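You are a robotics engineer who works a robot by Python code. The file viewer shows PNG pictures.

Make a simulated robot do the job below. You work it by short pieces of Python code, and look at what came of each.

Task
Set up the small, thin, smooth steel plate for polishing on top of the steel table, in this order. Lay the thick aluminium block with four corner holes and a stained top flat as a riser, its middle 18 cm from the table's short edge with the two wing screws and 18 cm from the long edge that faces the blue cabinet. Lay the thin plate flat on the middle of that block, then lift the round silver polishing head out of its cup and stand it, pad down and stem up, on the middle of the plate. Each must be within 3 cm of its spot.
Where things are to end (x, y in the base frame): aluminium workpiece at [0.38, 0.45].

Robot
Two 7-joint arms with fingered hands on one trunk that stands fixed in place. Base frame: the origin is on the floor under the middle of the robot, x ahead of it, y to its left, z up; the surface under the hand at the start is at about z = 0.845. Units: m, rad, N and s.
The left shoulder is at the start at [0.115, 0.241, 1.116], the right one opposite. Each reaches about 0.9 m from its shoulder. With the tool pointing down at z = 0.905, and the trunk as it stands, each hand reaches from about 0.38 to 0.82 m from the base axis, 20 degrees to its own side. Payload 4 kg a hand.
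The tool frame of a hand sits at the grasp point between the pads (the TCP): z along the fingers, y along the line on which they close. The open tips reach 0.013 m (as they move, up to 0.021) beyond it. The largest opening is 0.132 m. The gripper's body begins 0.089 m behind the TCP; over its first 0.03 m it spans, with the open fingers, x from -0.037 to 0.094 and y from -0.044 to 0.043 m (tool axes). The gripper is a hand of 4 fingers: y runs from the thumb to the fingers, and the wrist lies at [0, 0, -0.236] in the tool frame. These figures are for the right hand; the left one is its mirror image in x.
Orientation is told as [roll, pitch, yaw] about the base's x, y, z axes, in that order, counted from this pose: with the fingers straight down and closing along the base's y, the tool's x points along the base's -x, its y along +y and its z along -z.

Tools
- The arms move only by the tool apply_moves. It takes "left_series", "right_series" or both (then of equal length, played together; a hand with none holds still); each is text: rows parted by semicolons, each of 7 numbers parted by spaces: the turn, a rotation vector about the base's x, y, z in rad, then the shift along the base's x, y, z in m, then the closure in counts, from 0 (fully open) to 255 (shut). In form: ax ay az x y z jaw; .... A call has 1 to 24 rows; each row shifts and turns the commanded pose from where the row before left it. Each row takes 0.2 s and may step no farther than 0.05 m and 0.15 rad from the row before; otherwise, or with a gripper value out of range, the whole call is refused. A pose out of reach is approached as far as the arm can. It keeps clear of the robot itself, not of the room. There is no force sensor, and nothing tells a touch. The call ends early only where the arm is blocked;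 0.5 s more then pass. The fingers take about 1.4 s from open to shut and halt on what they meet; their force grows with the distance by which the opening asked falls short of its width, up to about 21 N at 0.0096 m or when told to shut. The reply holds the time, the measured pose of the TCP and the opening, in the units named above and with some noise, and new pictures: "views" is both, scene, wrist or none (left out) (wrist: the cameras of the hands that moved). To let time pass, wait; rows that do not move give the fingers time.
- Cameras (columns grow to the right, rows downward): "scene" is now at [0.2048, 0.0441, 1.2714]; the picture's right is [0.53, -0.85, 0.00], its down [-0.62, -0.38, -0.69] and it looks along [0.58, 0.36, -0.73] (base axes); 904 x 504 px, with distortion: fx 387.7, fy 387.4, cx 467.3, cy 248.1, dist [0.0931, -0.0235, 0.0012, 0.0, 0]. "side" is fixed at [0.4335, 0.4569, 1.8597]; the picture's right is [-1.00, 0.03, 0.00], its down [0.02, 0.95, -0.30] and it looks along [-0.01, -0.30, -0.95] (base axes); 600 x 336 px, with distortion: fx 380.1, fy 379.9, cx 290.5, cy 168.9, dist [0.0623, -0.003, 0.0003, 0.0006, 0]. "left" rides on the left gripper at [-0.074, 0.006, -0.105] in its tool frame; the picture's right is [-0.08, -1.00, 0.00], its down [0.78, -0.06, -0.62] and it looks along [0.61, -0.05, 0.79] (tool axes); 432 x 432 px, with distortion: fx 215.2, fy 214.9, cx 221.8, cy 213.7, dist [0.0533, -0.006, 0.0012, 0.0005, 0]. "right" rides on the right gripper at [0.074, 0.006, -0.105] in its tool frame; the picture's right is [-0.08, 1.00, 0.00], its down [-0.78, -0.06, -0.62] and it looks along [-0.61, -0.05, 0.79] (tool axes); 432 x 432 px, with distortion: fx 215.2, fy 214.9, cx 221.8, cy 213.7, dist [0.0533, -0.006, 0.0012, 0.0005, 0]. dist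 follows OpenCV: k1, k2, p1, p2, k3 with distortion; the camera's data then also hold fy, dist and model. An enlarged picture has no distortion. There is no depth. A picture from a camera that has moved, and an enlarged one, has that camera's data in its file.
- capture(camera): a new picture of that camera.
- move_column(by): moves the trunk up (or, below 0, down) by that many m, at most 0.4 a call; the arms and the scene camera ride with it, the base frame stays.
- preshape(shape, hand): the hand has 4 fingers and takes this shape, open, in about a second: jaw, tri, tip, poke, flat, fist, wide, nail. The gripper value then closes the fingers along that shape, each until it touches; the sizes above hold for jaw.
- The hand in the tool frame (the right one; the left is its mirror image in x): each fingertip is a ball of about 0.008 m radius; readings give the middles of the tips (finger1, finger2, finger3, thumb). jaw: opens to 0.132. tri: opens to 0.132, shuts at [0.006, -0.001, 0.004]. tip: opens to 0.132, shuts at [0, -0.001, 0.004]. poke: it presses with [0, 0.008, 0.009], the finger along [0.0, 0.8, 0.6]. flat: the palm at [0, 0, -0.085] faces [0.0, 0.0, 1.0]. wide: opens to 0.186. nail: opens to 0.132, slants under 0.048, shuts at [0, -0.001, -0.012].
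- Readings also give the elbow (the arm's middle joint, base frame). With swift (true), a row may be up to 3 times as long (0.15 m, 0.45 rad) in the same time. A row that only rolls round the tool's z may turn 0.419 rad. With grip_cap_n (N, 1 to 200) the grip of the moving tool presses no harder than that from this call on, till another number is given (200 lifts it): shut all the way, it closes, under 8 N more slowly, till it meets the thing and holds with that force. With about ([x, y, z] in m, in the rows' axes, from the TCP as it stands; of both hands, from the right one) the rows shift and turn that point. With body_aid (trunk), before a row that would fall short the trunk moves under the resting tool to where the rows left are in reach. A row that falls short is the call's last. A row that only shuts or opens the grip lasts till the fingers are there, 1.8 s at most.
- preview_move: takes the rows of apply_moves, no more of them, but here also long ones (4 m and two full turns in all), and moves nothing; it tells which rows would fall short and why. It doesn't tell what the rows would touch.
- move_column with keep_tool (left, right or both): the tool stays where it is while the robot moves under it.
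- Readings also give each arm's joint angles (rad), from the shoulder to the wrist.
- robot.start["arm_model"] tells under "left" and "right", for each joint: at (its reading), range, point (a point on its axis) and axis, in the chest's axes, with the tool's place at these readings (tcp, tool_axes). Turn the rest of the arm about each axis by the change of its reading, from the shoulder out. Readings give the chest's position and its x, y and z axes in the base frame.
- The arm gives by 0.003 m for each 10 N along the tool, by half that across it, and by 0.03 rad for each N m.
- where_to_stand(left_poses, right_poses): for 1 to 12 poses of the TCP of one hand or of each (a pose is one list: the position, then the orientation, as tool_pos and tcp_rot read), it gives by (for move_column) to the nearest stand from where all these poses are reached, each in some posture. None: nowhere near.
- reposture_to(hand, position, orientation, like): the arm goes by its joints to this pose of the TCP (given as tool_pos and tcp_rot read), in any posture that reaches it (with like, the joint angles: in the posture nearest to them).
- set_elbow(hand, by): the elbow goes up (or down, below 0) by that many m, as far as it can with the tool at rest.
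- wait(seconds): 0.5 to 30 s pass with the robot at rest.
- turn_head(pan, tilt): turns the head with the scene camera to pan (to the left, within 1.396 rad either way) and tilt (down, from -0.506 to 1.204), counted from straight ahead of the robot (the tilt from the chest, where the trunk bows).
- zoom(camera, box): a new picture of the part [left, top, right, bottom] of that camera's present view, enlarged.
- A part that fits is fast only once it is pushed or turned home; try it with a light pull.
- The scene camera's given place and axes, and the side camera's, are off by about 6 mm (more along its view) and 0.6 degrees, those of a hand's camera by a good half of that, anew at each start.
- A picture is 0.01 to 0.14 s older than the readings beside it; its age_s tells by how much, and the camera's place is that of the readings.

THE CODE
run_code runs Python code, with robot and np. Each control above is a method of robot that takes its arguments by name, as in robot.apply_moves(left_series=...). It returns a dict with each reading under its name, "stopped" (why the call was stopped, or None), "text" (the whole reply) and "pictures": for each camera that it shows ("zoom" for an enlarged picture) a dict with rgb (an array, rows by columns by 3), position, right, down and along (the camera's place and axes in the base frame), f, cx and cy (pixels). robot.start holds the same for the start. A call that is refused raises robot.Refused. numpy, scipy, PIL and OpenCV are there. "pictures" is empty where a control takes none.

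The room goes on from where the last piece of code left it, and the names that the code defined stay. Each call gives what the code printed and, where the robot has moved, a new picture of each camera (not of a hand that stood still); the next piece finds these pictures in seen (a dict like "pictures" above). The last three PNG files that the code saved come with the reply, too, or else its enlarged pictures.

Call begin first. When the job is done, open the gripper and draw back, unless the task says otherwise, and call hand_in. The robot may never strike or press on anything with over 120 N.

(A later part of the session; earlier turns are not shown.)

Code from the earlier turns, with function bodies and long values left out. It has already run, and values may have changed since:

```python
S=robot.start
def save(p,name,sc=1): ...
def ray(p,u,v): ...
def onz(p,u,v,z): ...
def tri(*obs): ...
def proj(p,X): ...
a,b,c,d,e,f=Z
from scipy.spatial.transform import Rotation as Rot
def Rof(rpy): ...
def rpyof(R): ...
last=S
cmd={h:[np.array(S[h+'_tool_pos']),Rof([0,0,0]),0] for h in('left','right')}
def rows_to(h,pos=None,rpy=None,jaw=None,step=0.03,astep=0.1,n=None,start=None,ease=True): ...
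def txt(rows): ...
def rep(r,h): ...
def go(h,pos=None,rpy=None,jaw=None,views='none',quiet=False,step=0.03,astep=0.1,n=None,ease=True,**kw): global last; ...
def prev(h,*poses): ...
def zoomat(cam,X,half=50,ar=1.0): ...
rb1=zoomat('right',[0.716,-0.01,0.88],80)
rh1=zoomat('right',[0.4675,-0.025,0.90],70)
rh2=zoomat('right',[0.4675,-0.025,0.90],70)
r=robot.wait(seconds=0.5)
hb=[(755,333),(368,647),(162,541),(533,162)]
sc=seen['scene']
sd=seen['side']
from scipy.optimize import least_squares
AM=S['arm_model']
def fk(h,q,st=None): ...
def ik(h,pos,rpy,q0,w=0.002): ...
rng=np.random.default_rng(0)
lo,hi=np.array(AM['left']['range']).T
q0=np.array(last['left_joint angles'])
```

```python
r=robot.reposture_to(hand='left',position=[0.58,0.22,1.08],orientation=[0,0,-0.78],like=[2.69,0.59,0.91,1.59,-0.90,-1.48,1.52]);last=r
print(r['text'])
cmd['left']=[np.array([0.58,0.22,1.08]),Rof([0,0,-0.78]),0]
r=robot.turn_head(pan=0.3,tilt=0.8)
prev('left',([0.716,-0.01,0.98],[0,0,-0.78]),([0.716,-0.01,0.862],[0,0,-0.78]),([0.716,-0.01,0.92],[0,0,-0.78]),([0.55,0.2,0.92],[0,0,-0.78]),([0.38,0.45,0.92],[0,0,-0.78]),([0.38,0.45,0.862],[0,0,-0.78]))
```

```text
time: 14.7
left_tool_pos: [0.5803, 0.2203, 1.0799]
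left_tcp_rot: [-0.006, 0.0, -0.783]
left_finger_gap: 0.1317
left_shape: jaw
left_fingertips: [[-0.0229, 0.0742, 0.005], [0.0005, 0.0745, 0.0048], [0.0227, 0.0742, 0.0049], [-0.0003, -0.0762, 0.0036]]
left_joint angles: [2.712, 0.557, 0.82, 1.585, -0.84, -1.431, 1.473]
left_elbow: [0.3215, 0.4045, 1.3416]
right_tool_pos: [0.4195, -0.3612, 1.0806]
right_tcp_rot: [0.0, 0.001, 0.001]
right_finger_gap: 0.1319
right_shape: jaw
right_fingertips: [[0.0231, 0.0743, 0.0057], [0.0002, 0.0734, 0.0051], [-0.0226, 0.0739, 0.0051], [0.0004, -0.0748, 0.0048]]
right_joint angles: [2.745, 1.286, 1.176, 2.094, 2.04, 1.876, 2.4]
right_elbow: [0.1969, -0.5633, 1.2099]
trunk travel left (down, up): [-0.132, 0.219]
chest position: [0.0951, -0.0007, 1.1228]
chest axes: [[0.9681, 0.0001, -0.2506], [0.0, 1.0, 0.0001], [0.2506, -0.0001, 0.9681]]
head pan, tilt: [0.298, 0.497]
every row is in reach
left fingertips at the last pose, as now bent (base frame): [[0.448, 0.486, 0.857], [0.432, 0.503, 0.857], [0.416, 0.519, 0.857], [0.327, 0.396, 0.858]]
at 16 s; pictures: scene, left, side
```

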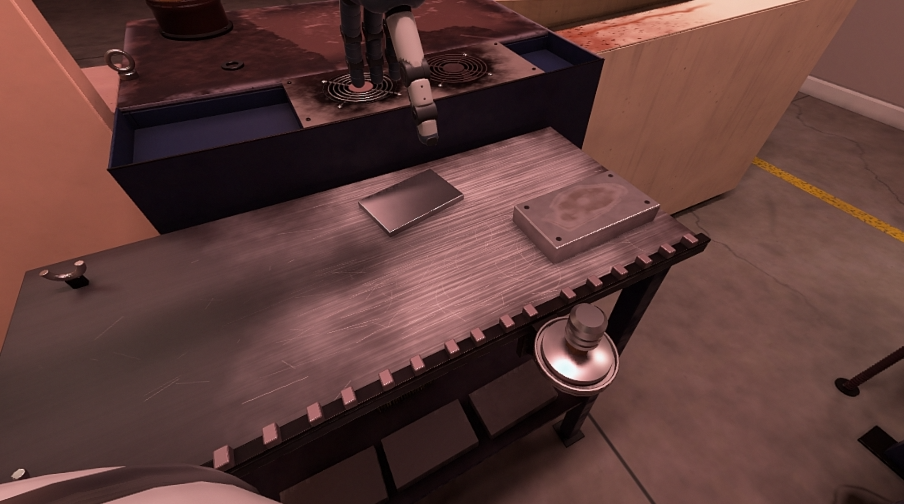

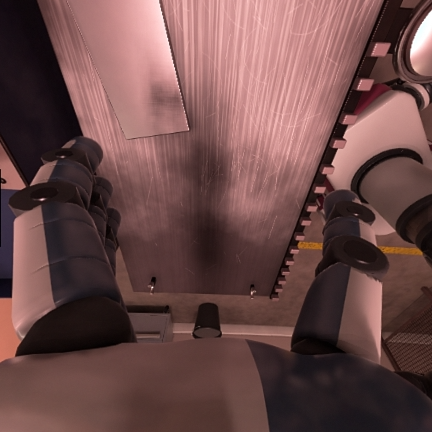

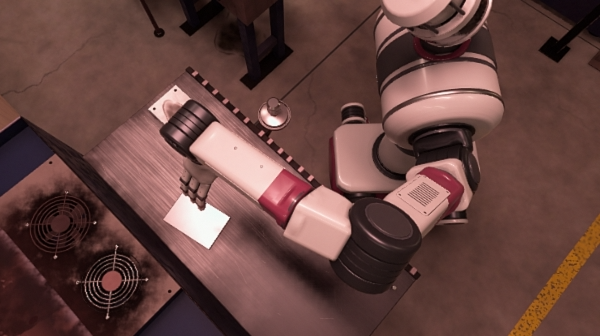

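```python
def sync(h):
    global last
    last=robot.wait(seconds=0.5)
    cmd[h]=[np.array(last[h+'_tool_pos']),Rof(last[h+'_tcp_rot']),cmd[h][2]]
go('left',[0.69,0.255,1.02],[0,0,-0.577])
lp1=zoomat('left',[0.677,0.269,0.86],100);save(lp1,'lp1.png',2)
go('left',[0.716,-0.01,1.02],[0,0,-0.777])
lb1=zoomat('left',[0.716,-0.01,0.88],125);save(lb1,'lb1.png',2)
lp2=zoomat('left',[0.677,0.269,0.86],60);save(lp2,'lp2.png',2)
print(last['text'])
```

```text
left t 17.7 pos [0.6898, 0.2547, 1.0199] rot [-0.001, -0.002, -0.577] gap 0.1317 cmd [0.69  0.255 1.02 ] stopped None
left t 20.2 pos [0.7155, 0.0025, 1.0193] rot [0.003, 0.002, -0.771] gap 0.1317 cmd [ 0.716 -0.01   1.02 ] stopped None
time: 20.2
left_tool_pos: [0.7155, 0.0025, 1.0193]
left_tcp_rot: [0.003, 0.002, -0.771]
left_finger_gap: 0.1317
left_shape: jaw
left_fingertips: [[-0.0229, 0.0742, 0.005], [0.0005, 0.0745, 0.0048], [0.0227, 0.0742, 0.0049], [-0.0003, -0.0762, 0.0036]]
left_joint angles: [2.173, -0.248, 0.881, 0.342, -0.745, -1.656, 1.306]
left_elbow: [0.43, 0.135, 1.2045]
left hand out of reach, approached as far as the arm can: row 11 (row 11: the arm is stretched; short by 0.01 m and 0.0 rad)
right_tool_pos: [0.4189, -0.3608, 1.0805]
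right_tcp_rot: [-0.002, 0.001, 0.001]
right_finger_gap: 0.1319
right_shape: jaw
right_fingertips: [[0.0231, 0.0743, 0.0057], [0.0002, 0.0734, 0.0051], [-0.0226, 0.0739, 0.0051], [0.0004, -0.0748, 0.0048]]
right_joint angles: [2.758, 1.286, 1.185, 2.094, 2.047, 1.885, 2.403]
right_elbow: [0.2001, -0.5648, 1.2093]
left joints allow a turn about the tool's z of: [4.363, -1.396]
trunk travel left (down, up): [-0.132, 0.219]
chest position: [0.0961, 0.0009, 1.1196]
chest axes: [[0.9662, -0.0002, -0.2577], [0.0001, 1.0, -0.0004], [0.2577, 0.0004, 0.9662]]
head pan, tilt: [0.298, 0.799]
at 20 s; pictures: scene, left, side, lp1.png, lb1.png, lp2.png
```

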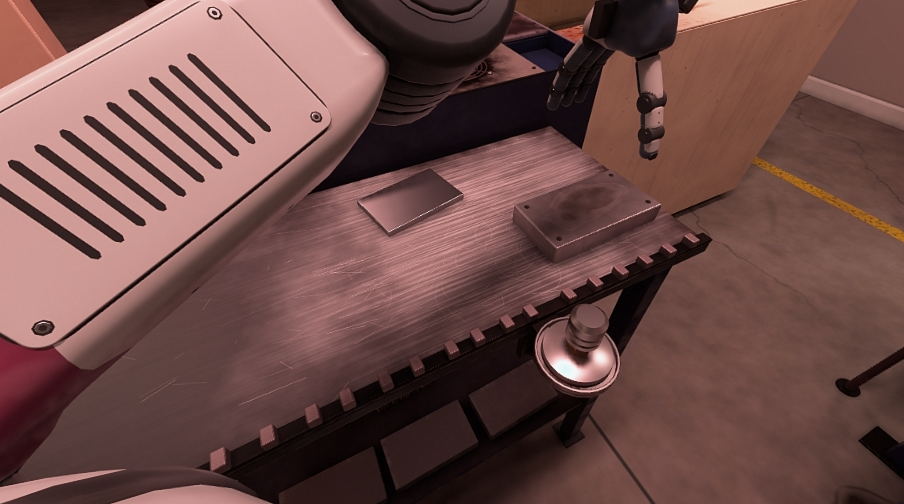

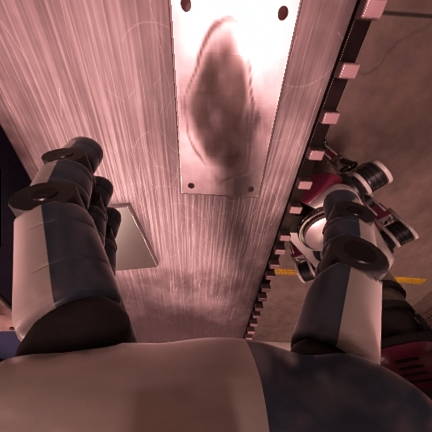

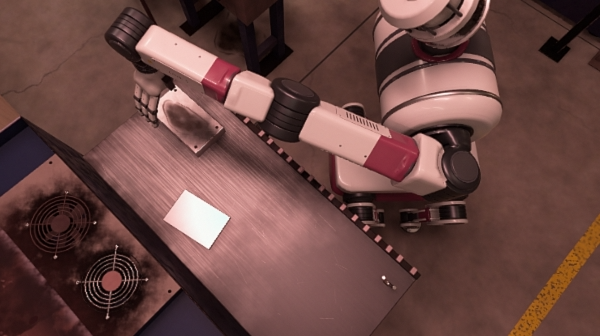

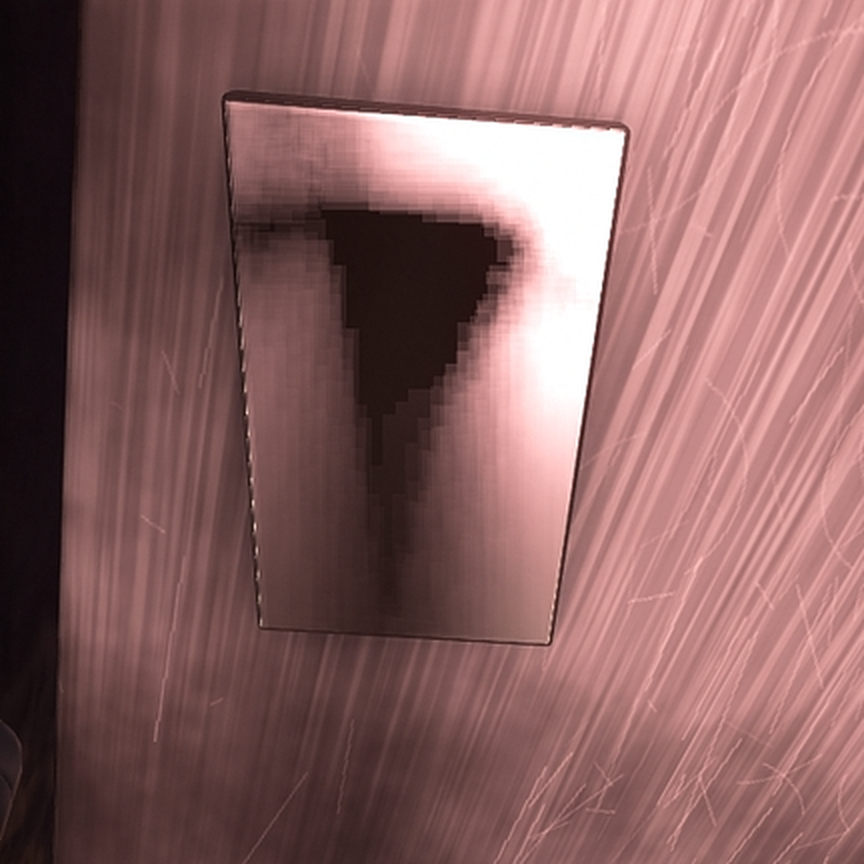

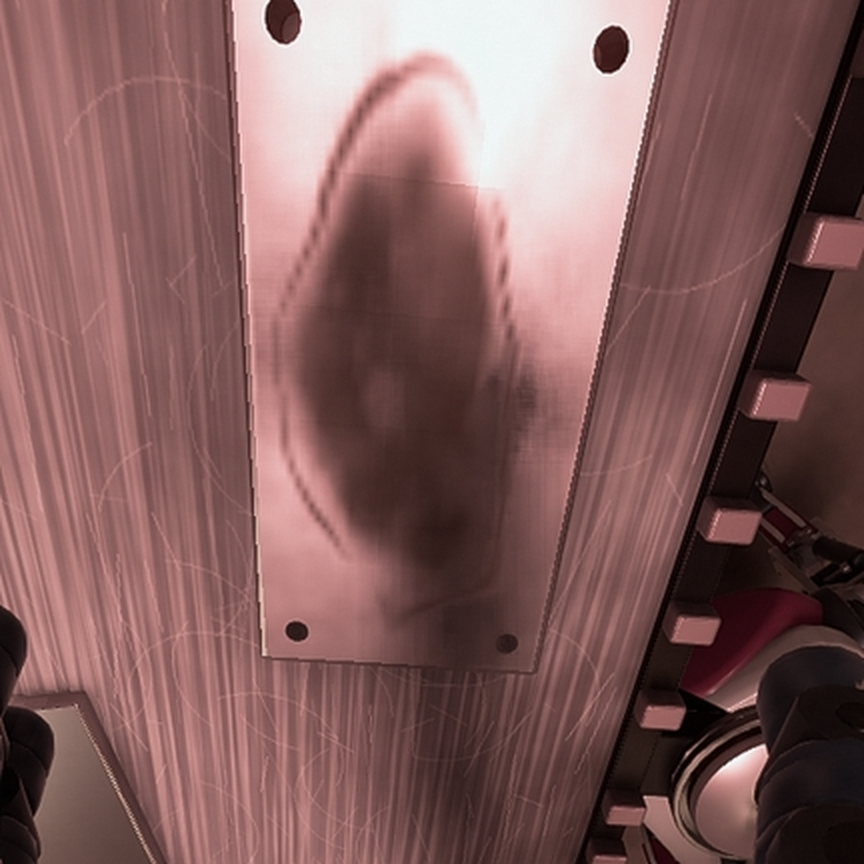

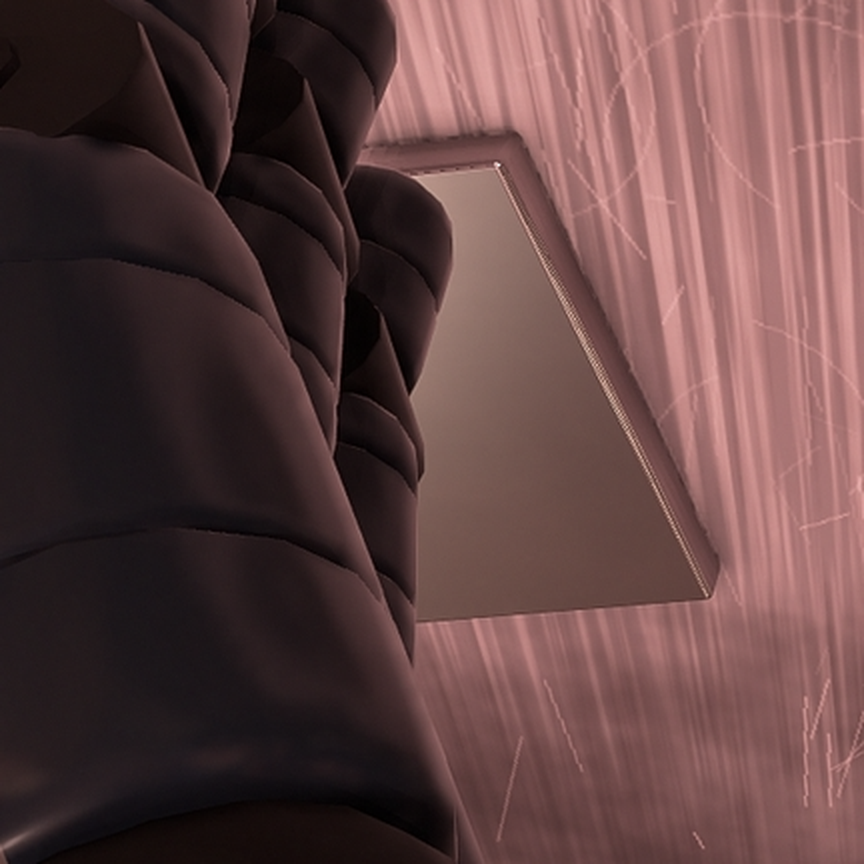

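```python
h2=lambda p:(p[0]/2,p[1]/2)
lh=[(296,631),(283,20),(611,49),(506,643)]
for (s,t),w,l in zip([((177,186),(221,259)),((565,115),(92,139)),((713,255),(159,80)),((294,340),(288,197))],hb,lh):
    print(tri((rb1,*h2(w)),(lb1,*h2(l))),tri((a,*s),(lb1,*h2(l))),tri((d,*t),(lb1,*h2(l))))
for z in (0.878,0.882,0.886):
    P=np.array([onz(lb1,*h2(l),z) for l in lh]);print(z,P.mean(0),np.linalg.norm(P[0]-P[1]),np.linalg.norm(P[0]-P[3]),np.arctan2(*(P[1]+P[2]-P[0]-P[3])[1::-1]))
    print('  width',np.linalg.norm(onz(lb1,*h2((261,659)),z)-onz(lb1,*h2((537,673)),z)))
print('plate')
print(tri((lp1,*h2((626,131))),(lp2,*h2((498,164)))),tri((lp1,*h2((551,643))),(lp2,*h2((708,596)))))
pc=[(260,629),(224,100),(629,130),(552,645)]
for (s,t),l in zip([((180,223),(313,294)),((557,114),(152,190)),((711,271),(229,84)),((306,401),(386,184))],pc):
    print(tri((b,*s),(lp1,*h2(l))))
for z in (0.855,0.86,0.865):
    P=np.array([onz(lp1,*h2(l),z) for l in pc]);print(z,P.mean(0),np.linalg.norm(P[0]-P[1]),np.linalg.norm(P[0]-P[3]),np.linalg.norm(P[1]-P[2]),np.arctan2(*(P[1]+P[2]-P[0]-P[3])[1::-1]))
# thickness
X=onz(lp2,*h2((708,596)),0.858)
for t in (0.008,0.01,0.012): print(t,2*proj(lp2,X-[0,0,t]))
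```

```text
(array([0.6871, 0.0781, 0.8785]), [0.0001, 0.0001]) (array([0.6889, 0.0752, 0.8836]), [0.0004, 0.0004]) (array([0.6859, 0.0772, 0.8787]), [0.0016, 0.0016])
(array([ 0.8075, -0.0381,  0.8805]), [0.0012, 0.0012]) (array([ 0.8062, -0.04  ,  0.887 ]), [0.0029, 0.0029]) (array([ 0.8052, -0.0379,  0.8855]), [0.0019, 0.0019])
(array([ 0.7538, -0.0954,  0.8784]), [0.0014, 0.0014]) (array([ 0.754 , -0.0969,  0.8828]), [0.0036, 0.0036]) (array([ 0.7517, -0.0967,  0.8792]), [0.0036, 0.0036])
(array([0.6323, 0.0211, 0.8772]), [0.0002, 0.0002]) (array([0.6347, 0.0189, 0.8816]), [0.0012, 0.0012]) (array([0.6301, 0.0201, 0.8765]), [0.0023, 0.0023])
0.878 [ 0.7205 -0.0078  0.878 ] 0.16726624959905806 0.07890932992386852 -0.7604578743245711
  width 0.10658957525369123
0.882 [ 0.7213 -0.0085  0.882 ] 0.1645342569555454 0.07762048827545912 -0.7604578743245711
  width 0.10484862669911887
0.886 [ 0.7222 -0.0091  0.886 ] 0.16180226431203287 0.07633164662704958 -0.760457874324571
  width 0.10310767814454665
plate
(array([0.7136, 0.1939, 0.8513]), [0.0009, 0.0009]) (array([0.5895, 0.2723, 0.8518]), [0.0007, 0.0007])
(array([0.647 , 0.3498, 0.8631]), [0.0003, 0.0003])
(array([0.7666, 0.2704, 0.8664]), [0.0028, 0.0028])
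(array([0.717 , 0.1909, 0.8619]), [0.0036, 0.0036])
(array([0.5952, 0.2699, 0.8607]), [0.0007, 0.0007])
0.855 [0.679  0.2738 0.855 ] 0.1458773578584425 0.09755118102163403 0.09678910291807057 -0.566360595599674
0.86 [0.6805 0.2728 0.86  ] 0.14316588280531156 0.09573796204353671 0.09499004896048555 -0.5663605955996738
0.865 [0.6819 0.2717 0.865 ] 0.14045440775218068 0.09392474306543937 0.0931909950029006 -0.5663605955996737
0.008 [714.9774 572.1092]
0.01 [716.6781 566.2386]
0.012 [718.3663 560.4114]
at 20 s; pictures: none, as the robot has not moved
```

```python
sync('left')
go('left',[0.7195,-0.008,0.95],[0,0,-0.765])
sync('right')
go('right',[0.50,-0.33,1.14],[0,0,-0.8],jaw=55)
r=robot.turn_head(pan=-0.8,tilt=0.35);print(r['right_finger_gap'],r['right_fingertips'])
hz=zoomat('scene',[0.50,-0.33,1.19],90,1.5);save(hz,'hz.png')
```

```text
left t 22.0 pos [0.7193, -0.0094, 0.9498] rot [-0.002, -0.003, -0.761] gap 0.1317 cmd [ 0.7195 -0.008   0.95  ] stopped None
right t 25.2 pos [0.4997, -0.3306, 1.1416] rot [0.004, 0.0, -0.798] gap 0.1028 cmd [ 0.5  -0.33  1.14] stopped None
0.1028 [[0.023, 0.059, 0.0059], [0.0, 0.0592, 0.0059], [-0.0233, 0.0589, 0.006], [0.0006, -0.0603, 0.0024]]
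at 27 s; pictures: scene, right, left, side, hz.png
```

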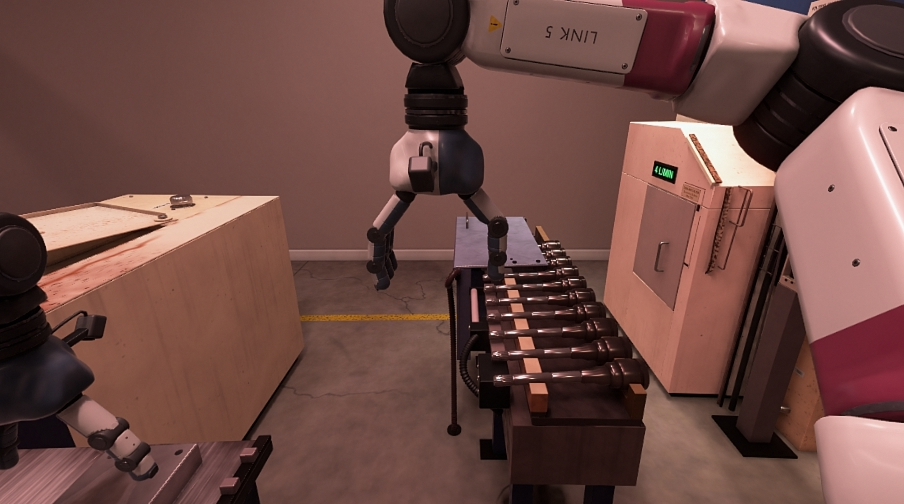

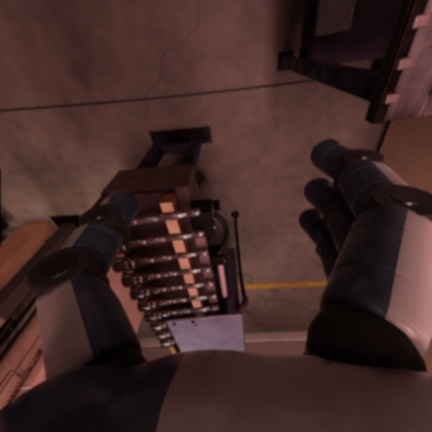

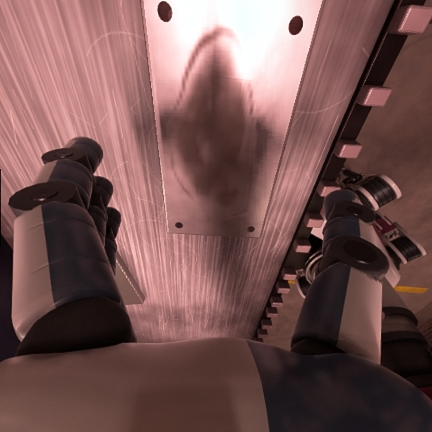

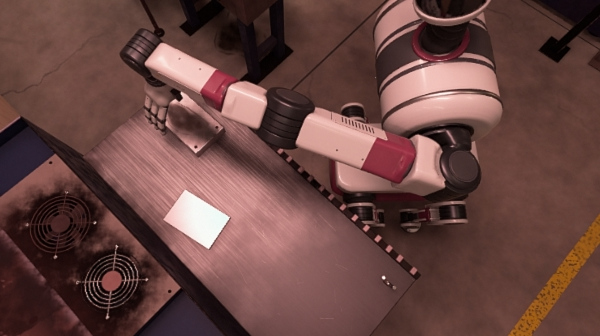

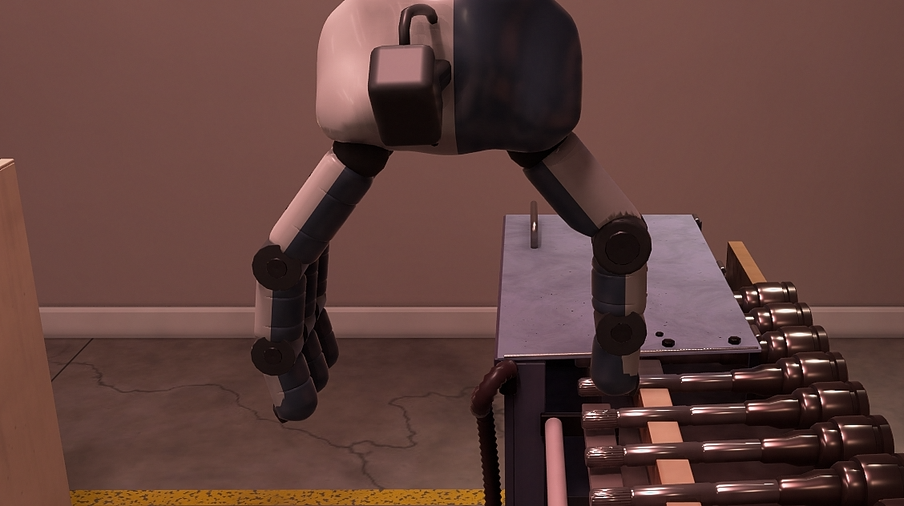

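```python
go('right',[0.42,-0.36,1.10],[0,0,-0.4],jaw=0)
r=robot.turn_head(pan=0.05,tilt=0.7)
p=robot.capture(camera='left')['pictures']['left']
lh2=[(178.5,225),(164.5,11.5),(296,25),(251,229.5)]
for l,m in zip(lh,lh2): print(onz(p,*m,0.880),tri((lb1,*h2(l)),(p,*m)))
print(np.mean([onz(p,*m,0.880) for m in lh2],0))
sync('left')
go('left',[0.7195,-0.008,0.905],[0,0,-0.765],step=0.015)
z=zoomat('scene',[0.7195,-0.008,0.89],75,1.5)
```

```text
right t 28.5 pos [0.421, -0.3608, 1.1005] rot [0.001, 0.004, -0.401] gap 0.1306 cmd [ 0.42 -0.36  1.1 ] stopped None
[0.6886 0.0758 0.88  ] (array([0.6854, 0.0807, 0.8736]), [0.0, 0.0])
[ 0.8075 -0.0379  0.88  ] (array([ 0.8096, -0.0366,  0.8676]), [0.0001, 0.0001])
[ 0.7542 -0.0942  0.88  ] (array([ 0.7546, -0.0933,  0.8832]), [0.0002, 0.0002])
[0.6341 0.0195 0.88  ] (array([0.632 , 0.0211, 0.8771]), [0.0004, 0.0004])
[ 0.7211 -0.0092  0.88  ]
left t 31.9 pos [0.7176, -0.0105, 0.9051] rot [-0.002, 0.002, -0.769] gap 0.1317 cmd [ 0.7195 -0.008   0.905 ] stopped None
at 32 s; pictures: scene, right, left, side, 054_zoom.png
```

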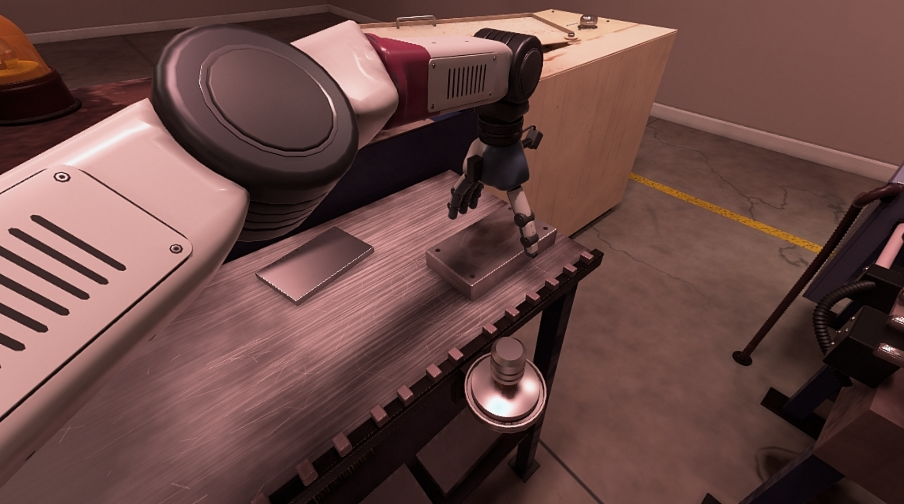

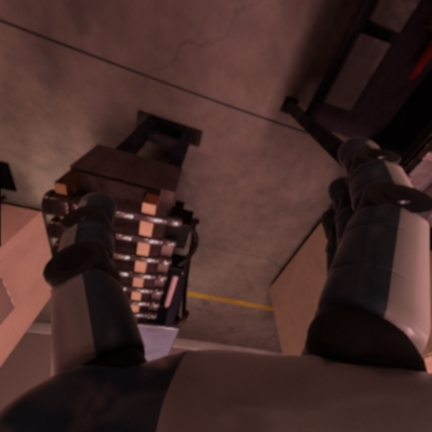

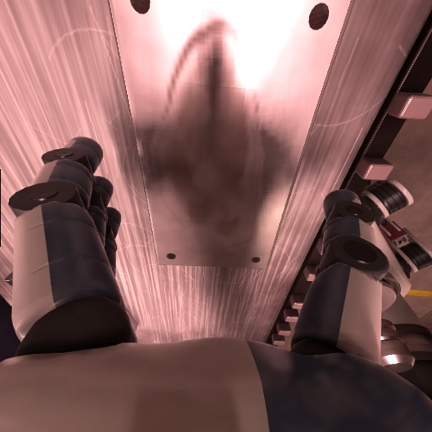

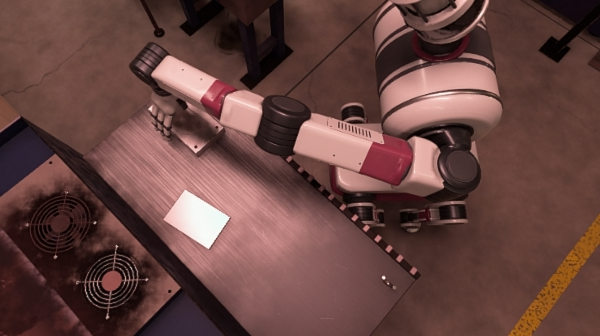

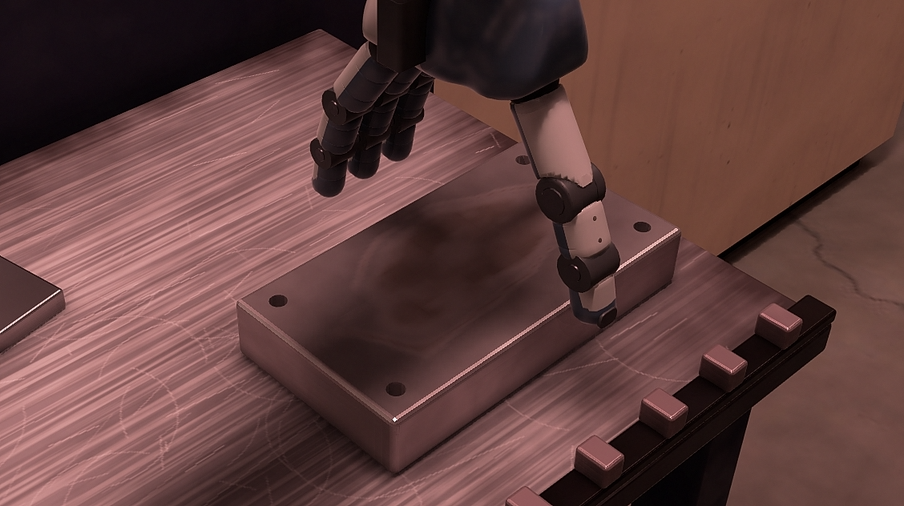

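```python
sync('left')
go('left',[0.7195,-0.008,0.866],[0,0,-0.765],step=0.01)
z=zoomat('scene',[0.7195,-0.008,0.87],75,1.5)
go('left',jaw=35,n=2)
go('left',jaw=255,n=4)
print(last['left_fingertips'])
z=zoomat('scene',[0.7195,-0.008,0.87],75,1.5)
```

```text
left t 34.0 pos [0.7208, -0.0055, 0.8657] rot [-0.002, -0.003, -0.764] gap 0.1317 cmd [ 0.7195 -0.008   0.866 ] stopped None
left t 35.5 pos [0.7207, -0.0058, 0.8656] rot [0.0, -0.003, -0.764] gap 0.1111 cmd [ 0.7195 -0.008   0.866 ] stopped None
left t 37.7 pos [0.7207, -0.0072, 0.8657] rot [0.0, -0.003, -0.764] gap 0.1026 cmd [ 0.7195 -0.008   0.866 ] stopped None
[[-0.0228, 0.0588, 0.0049], [0.0003, 0.0579, 0.0042], [0.0234, 0.0582, 0.0052], [-0.0007, -0.0653, 0.0037]]
at 38 s; pictures: scene, left, side, 059_zoom.png, 063_zoom.png
```

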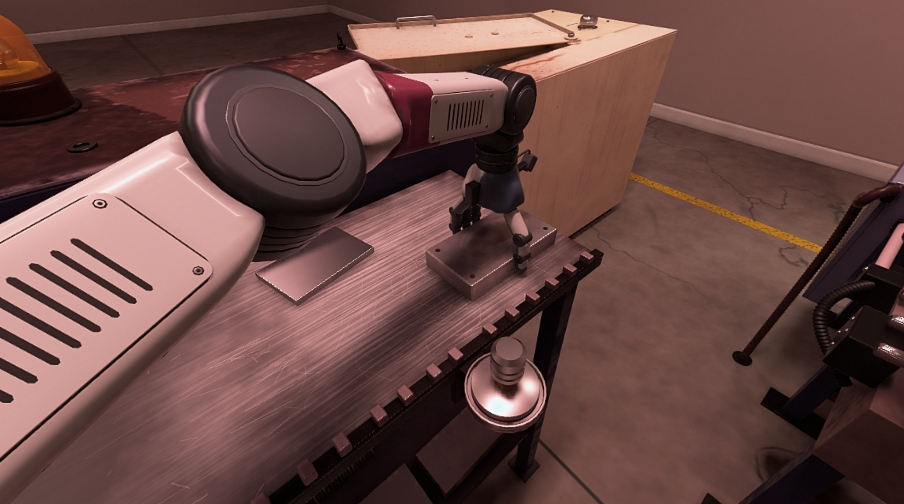

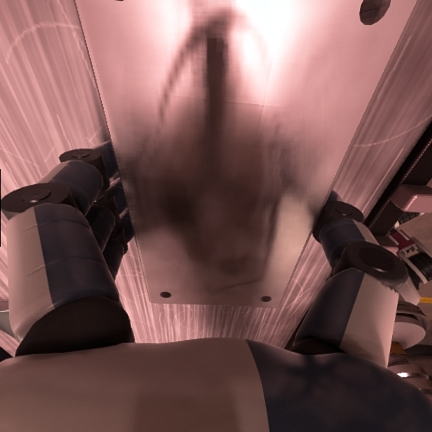

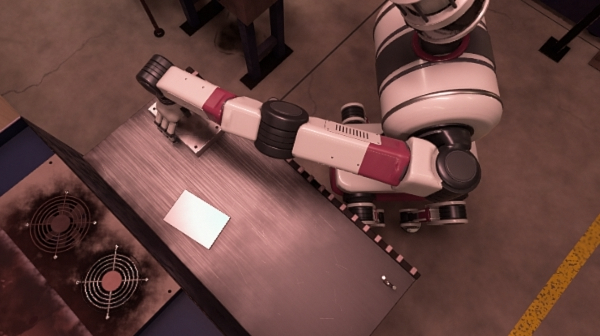

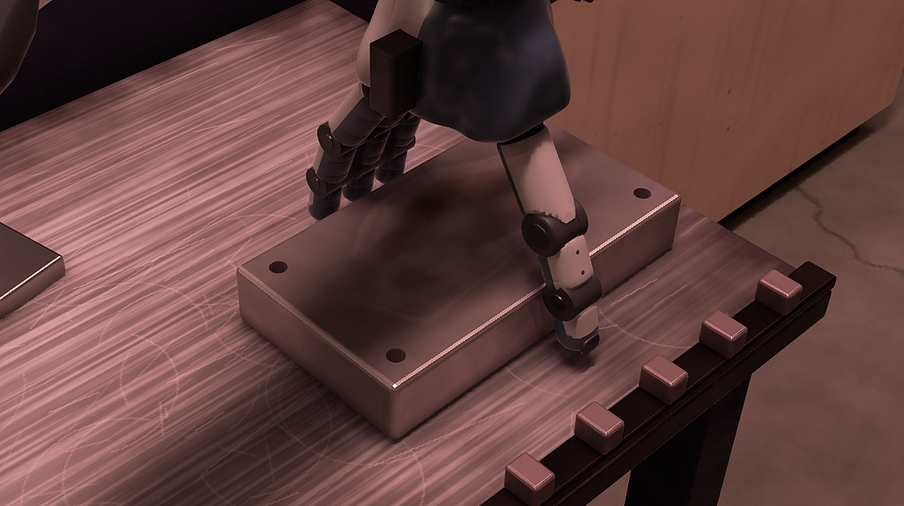

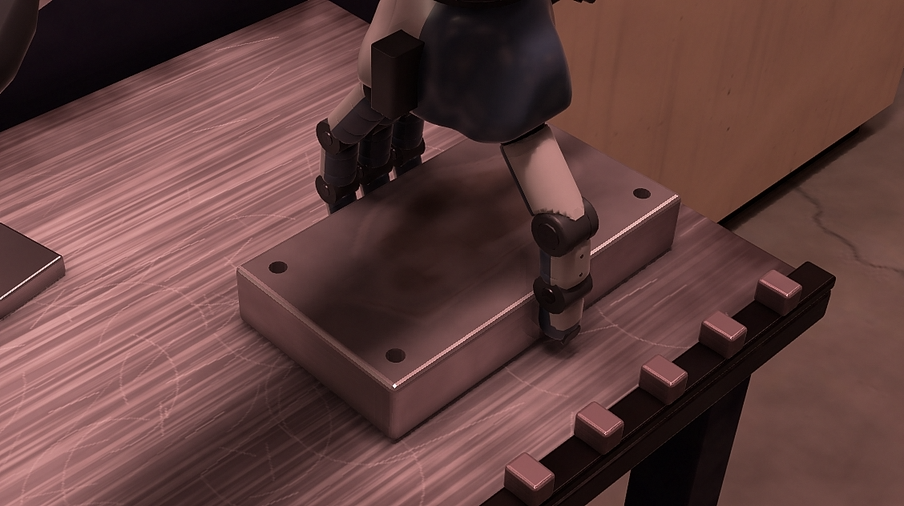

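```python
g0=seen['left']
go('left',[0.7195,-0.008,0.890],step=0.005)
print(last['left_fingertips'])
z=zoomat('scene',[0.7195,-0.008,0.87],75,1.5)
r=robot.wait(seconds=1.5);rep(r,'left');print(r['left_fingertips'])
z=zoomat('scene',[0.7195,-0.008,0.87],75,1.5)
```

```text
left t 39.6 pos [0.7198, -0.0061, 0.8936] rot [-0.004, -0.005, -0.764] gap 0.0573 cmd [ 0.7195 -0.008   0.89  ] stopped None
[[-0.0233, 0.0377, 0.005], [-0.0001, 0.0381, 0.0049], [0.0224, 0.0399, 0.005], [0.0005, -0.0364, 0.0046]]
left t 41.1 pos [0.7199, -0.0061, 0.8933] rot [0.0, -0.004, -0.764] gap 0.0336 cmd [ 0.7195 -0.008   0.89  ] stopped None
[[-0.0235, 0.0196, 0.0053], [-0.0004, 0.0218, 0.0056], [0.0232, 0.0217, 0.005], [0.0004, -0.0302, 0.0041]]
at 41 s; pictures: scene, left, side, 067_zoom.png, 070_zoom.png
```

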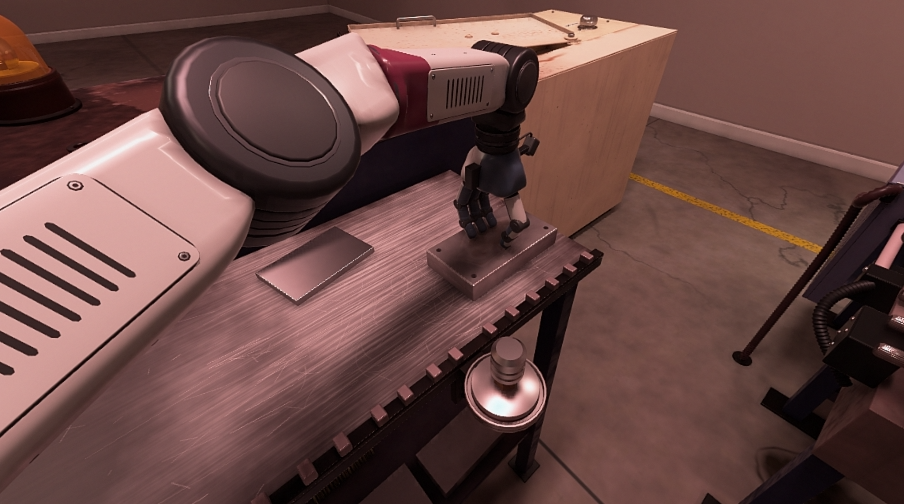

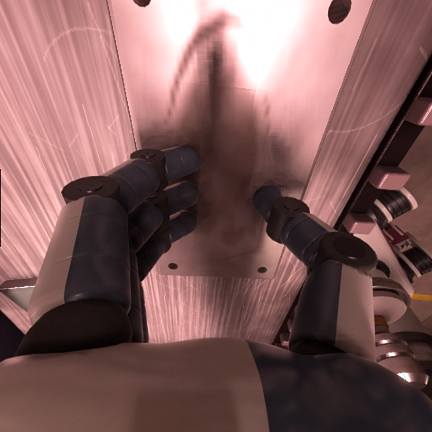

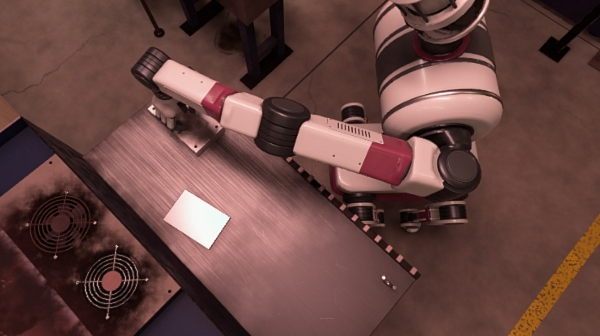

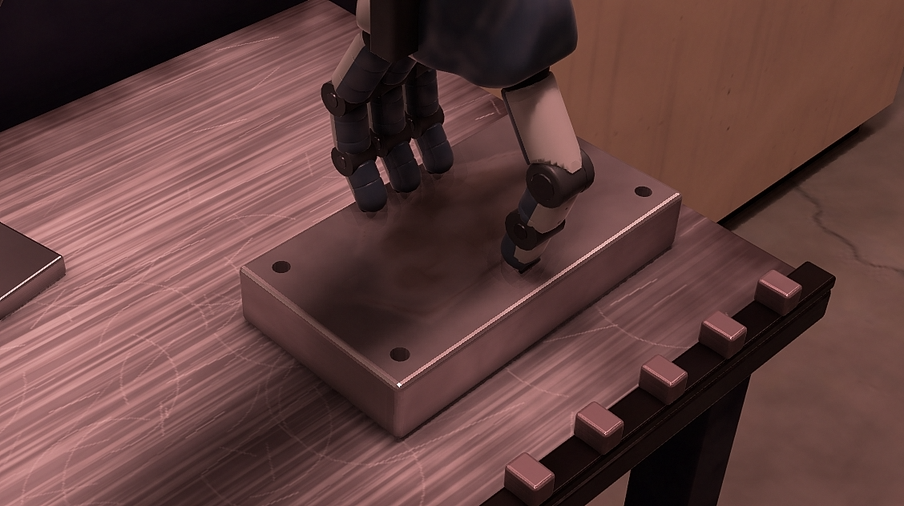

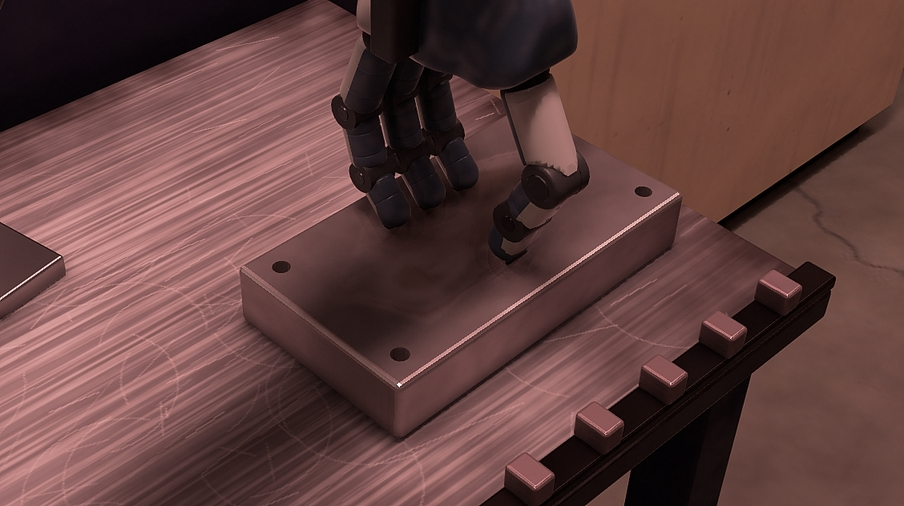

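```python
go('left',[0.7195,-0.008,0.912],jaw=200,step=0.01)
go('left',jaw=0,n=2)
sync('left')
go('left',[0.7188,-0.0095,0.880],[0,0,-0.765],step=0.01)
sync('left')
go('left',[0.7188,-0.0095,0.8615],[0,0,-0.765],step=0.005)
go('left',jaw=35,n=1)
go('left',jaw=255,n=1)
r=robot.wait(seconds=2);print(r['text'])
za=zoomat('scene',[0.7195,-0.008,0.87],50,1.5)
```

```text
left t 42.4 pos [0.7212, -0.0061, 0.9113] rot [0.0, -0.004, -0.764] gap 0.0285 cmd [ 0.7195 -0.008   0.912 ] stopped None
left t 43.8 pos [0.721, -0.0061, 0.911] rot [0.0, -0.002, -0.764] gap 0.1317 cmd [ 0.7195 -0.008   0.912 ] stopped None
left t 45.9 pos [0.7201, -0.0092, 0.8806] rot [0.0, -0.002, -0.764] gap 0.1314 cmd [ 0.7188 -0.0095  0.88  ] stopped None
left t 47.8 pos [0.7184, -0.0094, 0.8616] rot [0.0, -0.002, -0.764] gap 0.1314 cmd [ 0.7188 -0.0095  0.8615] stopped None
left t 49.3 pos [0.7184, -0.0091, 0.862] rot [0.0, -0.002, -0.764] gap 0.1147 cmd [ 0.7188 -0.0095  0.8615] stopped None
left t 50.3 pos [0.7185, -0.0091, 0.862] rot [0.0, -0.002, -0.764] gap 0.1094 cmd [ 0.7188 -0.0095  0.8615] stopped None
time: 52.3
left_tool_pos: [0.7184, -0.0091, 0.862]
left_tcp_rot: [0.0, -0.002, -0.764]
left_finger_gap: 0.109
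left_shape: jaw
left_fingertips: [[-0.023, 0.0622, 0.0056], [0.0002, 0.0623, 0.0066], [0.023, 0.062, 0.0067], [-0.0002, -0.0598, 0.0056]]
left_joint angles: [1.997, -0.213, 0.801, 0.543, -0.778, -1.339, 1.4]
left_elbow: [0.4454, 0.1481, 1.1492]
right_tool_pos: [0.421, -0.3608, 1.1022]
right_tcp_rot: [0.001, 0.003, -0.401]
right_finger_gap: 0.1306
right_shape: jaw
right_fingertips: [[0.0228, 0.0732, 0.0051], [-0.0003, 0.0747, 0.0056], [-0.023, 0.0739, 0.0047], [0.0001, -0.0761, 0.0025]]
right_joint angles: [2.887, 1.241, 1.07, 2.049, 2.093, 1.878, 2.775]
right_elbow: [0.1968, -0.557, 1.2293]
trunk travel left (down, up): [-0.132, 0.219]
chest position: [0.0958, 0.0001, 1.1214]
chest axes: [[0.9666, 0.0, -0.2562], [0.0, 1.0, 0.0], [0.2562, 0.0, 0.9666]]
head pan, tilt: [0.049, 0.698]
at 52 s; pictures: scene, left, side, 082_zoom.png
```

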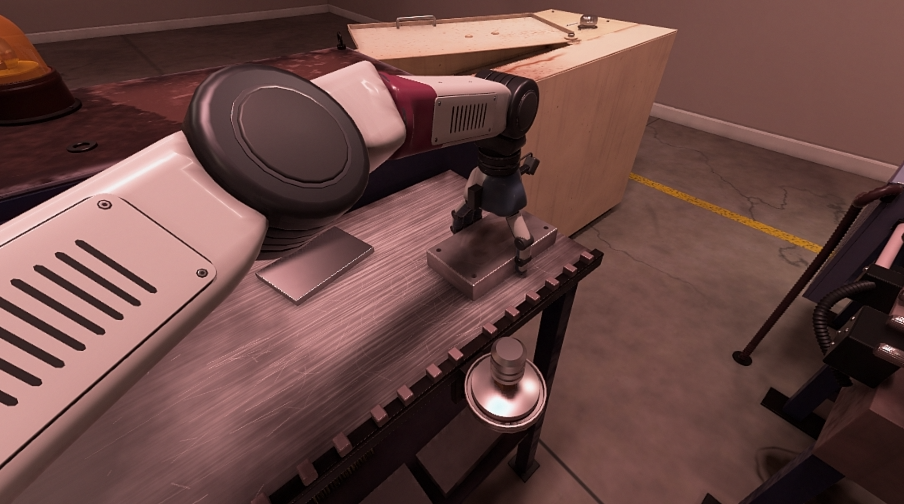

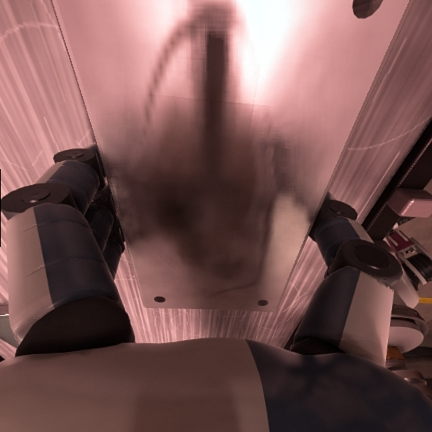

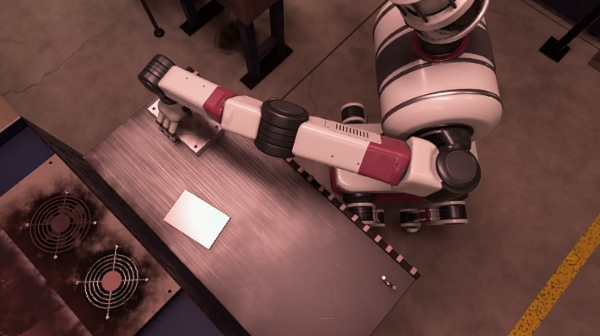

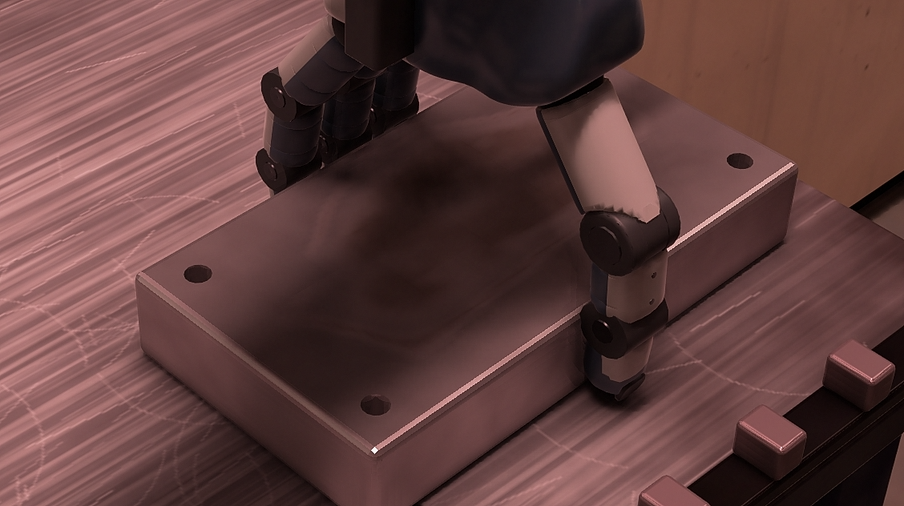

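```python
def blob(p,u,v,r=9):
    g=p['rgb'].astype(float).sum(2)[int(v)-r:int(v)+r+1,int(u)-r:int(u)+r+1]
    w=np.clip((np.median(g)+g.min())/2-g,0,None);yy,xx=np.mgrid[-r:r+1,-r:r+1]
    return np.array([int(u)+(w*xx).sum()/w.sum(),int(v)+(w*yy).sum()/w.sum()])
p=robot.capture(camera='left')['pictures']['left'];hA=blob(p,160,299,7);hB=blob(p,263,302,7);print(hA,hB)
for k in range(6):
    r=go('left',cmd['left'][0]+[0,0,0.002],n=1,views='wrist')
    p=r['pictures']['left'];hA=blob(p,*hA,7);hB=blob(p,*hB,7);print('   ',hA,hB,r['left_fingertips'])
zb=zoomat('scene',[0.7195,-0.008,0.86],50,1.5)
```

```text
[159.4199 298.9455] [261.9835 302.4965]
left t 52.7 pos [0.7177, -0.0111, 0.862] rot [-0.001, 0.0, -0.764] gap 0.109 cmd [ 0.7188 -0.0095  0.8635] stopped None
    [159.5795 298.7514] [261.9882 302.1462] [[-0.023, 0.0622, 0.0056], [0.0002, 0.0623, 0.0066], [0.023, 0.062, 0.0067], [-0.0002, -0.0598, 0.0056]]
left t 53.1 pos [0.7178, -0.0111, 0.8623] rot [-0.001, 0.0, -0.764] gap 0.1086 cmd [ 0.7188 -0.0095  0.8655] stopped None
    [159.7654 298.3091] [261.8816 301.8886] [[-0.0228, 0.0616, 0.0058], [0.0002, 0.0623, 0.0066], [0.023, 0.062, 0.0067], [-0.0002, -0.0598, 0.0056]]
left t 53.6 pos [0.7178, -0.0111, 0.8625] rot [-0.001, 0.0, -0.764] gap 0.1086 cmd [ 0.7188 -0.0095  0.8675] stopped None
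    [160.0554 298.045 ] [262.0091 301.5925] [[-0.0228, 0.0616, 0.0058], [0.0002, 0.0623, 0.0066], [0.023, 0.062, 0.0067], [-0.0002, -0.0598, 0.0056]]
left t 54.3 pos [0.7169, -0.0097, 0.8646] rot [0.0, -0.002, -0.764] gap 0.1085 cmd [ 0.7188 -0.0095  0.8695] stopped None
    [160.4916 296.1232] [262.0118 300.4906] [[-0.0228, 0.0616, 0.0058], [0.0002, 0.0623, 0.0066], [0.023, 0.062, 0.0067], [-0.0002, -0.0598, 0.0056]]
left t 54.9 pos [0.7186, -0.0111, 0.8672] rot [0.0, -0.002, -0.764] gap 0.1084 cmd [ 0.7188 -0.0095  0.8715] stopped None
    [161.5464 292.8442] [261.452  296.5333] [[-0.0228, 0.0616, 0.0058], [0.0002, 0.0623, 0.0066], [0.023, 0.062, 0.0067], [0.0005, -0.0612, 0.0048]]
left t 55.2 pos [0.7187, -0.011, 0.8676] rot [-0.001, 0.0, -0.764] gap 0.1081 cmd [ 0.7188 -0.0095  0.8735] stopped None
    [162.015 292.102] [261.6891 295.6446] [[-0.0228, 0.0616, 0.0058], [0.0002, 0.0623, 0.0066], [0.0233, 0.061, 0.0059], [0.0005, -0.0612, 0.0048]]
at 55 s; pictures: scene, left, side, 092_zoom.png
```

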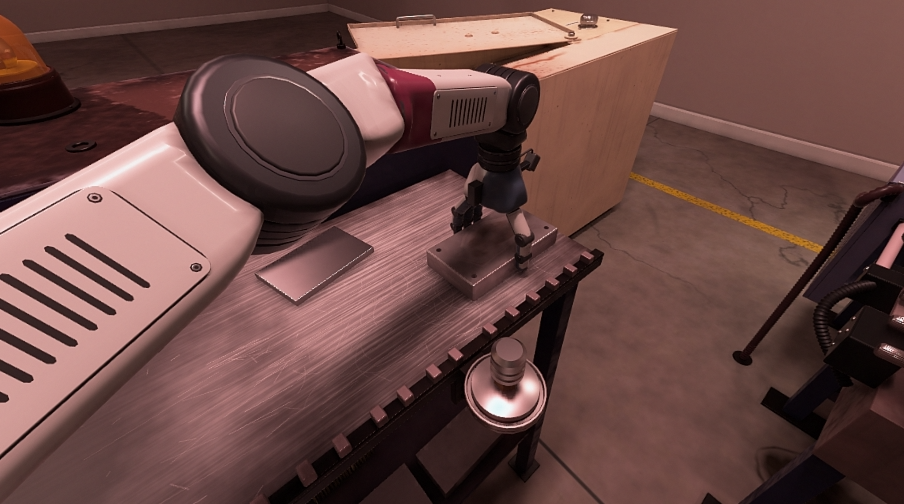

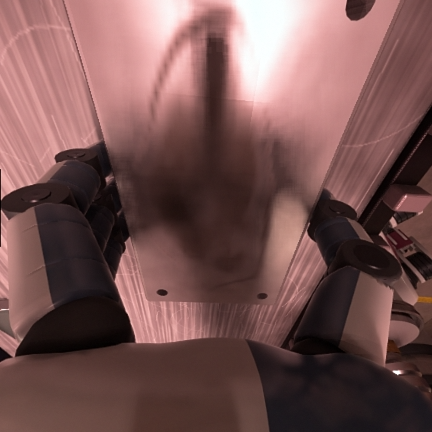

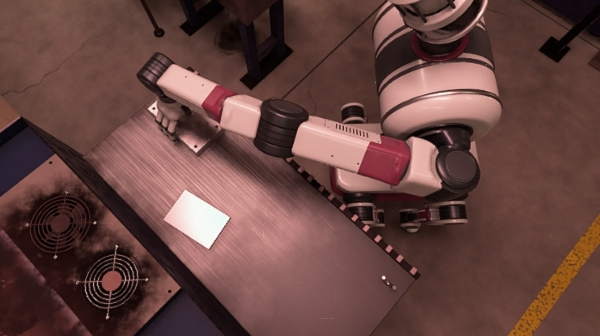

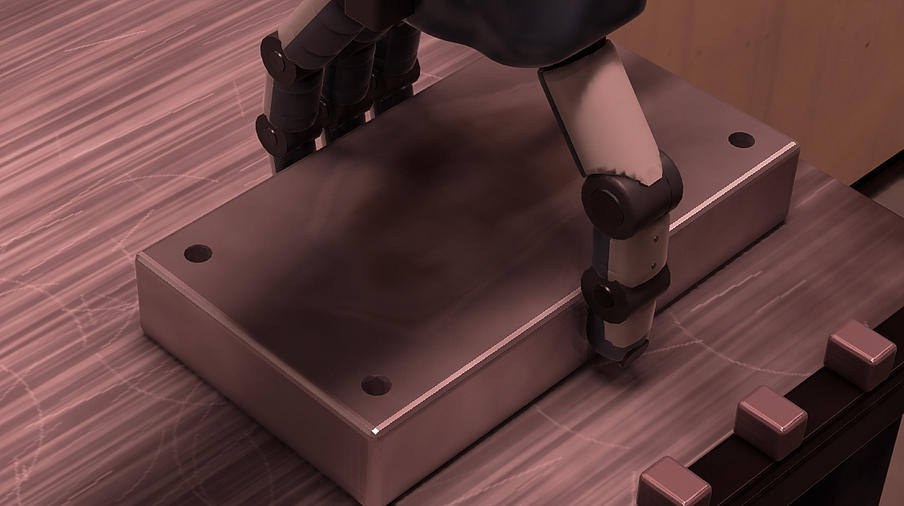

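```python
for k in range(3):
    r=robot.wait(seconds=1.0);rep(r,'left')
    p=robot.capture(camera='left')['pictures']['left'];hA=blob(p,*hA,7);hB=blob(p,*hB,7);print('   ',hA,hB,r['left_fingertips'])
print(r['text'])
```

```text
left t 56.2 pos [0.7192, -0.0106, 0.8687] rot [-0.001, 0.0, -0.764] gap 0.108 cmd [ 0.7188 -0.0095  0.8735] stopped None
    [162.2336 291.665 ] [261.4224 295.1594] [[-0.0228, 0.0616, 0.0058], [0.0002, 0.0623, 0.0066], [0.0233, 0.061, 0.0059], [0.0005, -0.0612, 0.0048]]
left t 57.2 pos [0.7192, -0.0106, 0.8687] rot [-0.001, 0.0, -0.764] gap 0.108 cmd [ 0.7188 -0.0095  0.8735] stopped None
    [162.235  291.6886] [261.4891 295.1811] [[-0.0228, 0.0616, 0.0058], [0.0002, 0.0623, 0.0066], [0.0233, 0.061, 0.0059], [0.0005, -0.0612, 0.0048]]
left t 58.2 pos [0.7192, -0.0106, 0.8687] rot [-0.001, 0.0, -0.764] gap 0.108 cmd [ 0.7188 -0.0095  0.8735] stopped None
    [162.2243 291.672 ] [261.5135 295.1873] [[-0.0228, 0.0616, 0.0058], [0.0002, 0.0623, 0.0066], [0.0233, 0.061, 0.0059], [0.0005, -0.0612, 0.0048]]
time: 58.2
left_tool_pos: [0.7192, -0.0106, 0.8687]
left_tcp_rot: [-0.001, 0.0, -0.764]
left_finger_gap: 0.108
left_shape: jaw
left_fingertips: [[-0.0228, 0.0616, 0.0058], [0.0002, 0.0623, 0.0066], [0.0233, 0.061, 0.0059], [0.0005, -0.0612, 0.0048]]
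left_joint angles: [2.012, -0.209, 0.799, 0.555, -0.771, -1.344, 1.403]
left_elbow: [0.445, 0.1484, 1.1568]
right_tool_pos: [0.4218, -0.3617, 1.1011]
right_tcp_rot: [0.001, 0.004, -0.401]
right_finger_gap: 0.1306
right_shape: jaw
right_fingertips: [[0.0228, 0.0732, 0.0051], [-0.0003, 0.0747, 0.0056], [-0.023, 0.0739, 0.0047], [0.0001, -0.0761, 0.0025]]
right_joint angles: [2.887, 1.241, 1.07, 2.049, 2.093, 1.878, 2.775]
right_elbow: [0.1959, -0.5557, 1.2287]
trunk travel left (down, up): [-0.132, 0.219]
chest position: [0.0972, 0.0007, 1.1211]
chest axes: [[0.9663, 0.0, -0.2576], [0.0, 1.0, 0.0], [0.2576, 0.0, 0.9663]]
head pan, tilt: [0.049, 0.698]
at 58 s; pictures: scene, side
```

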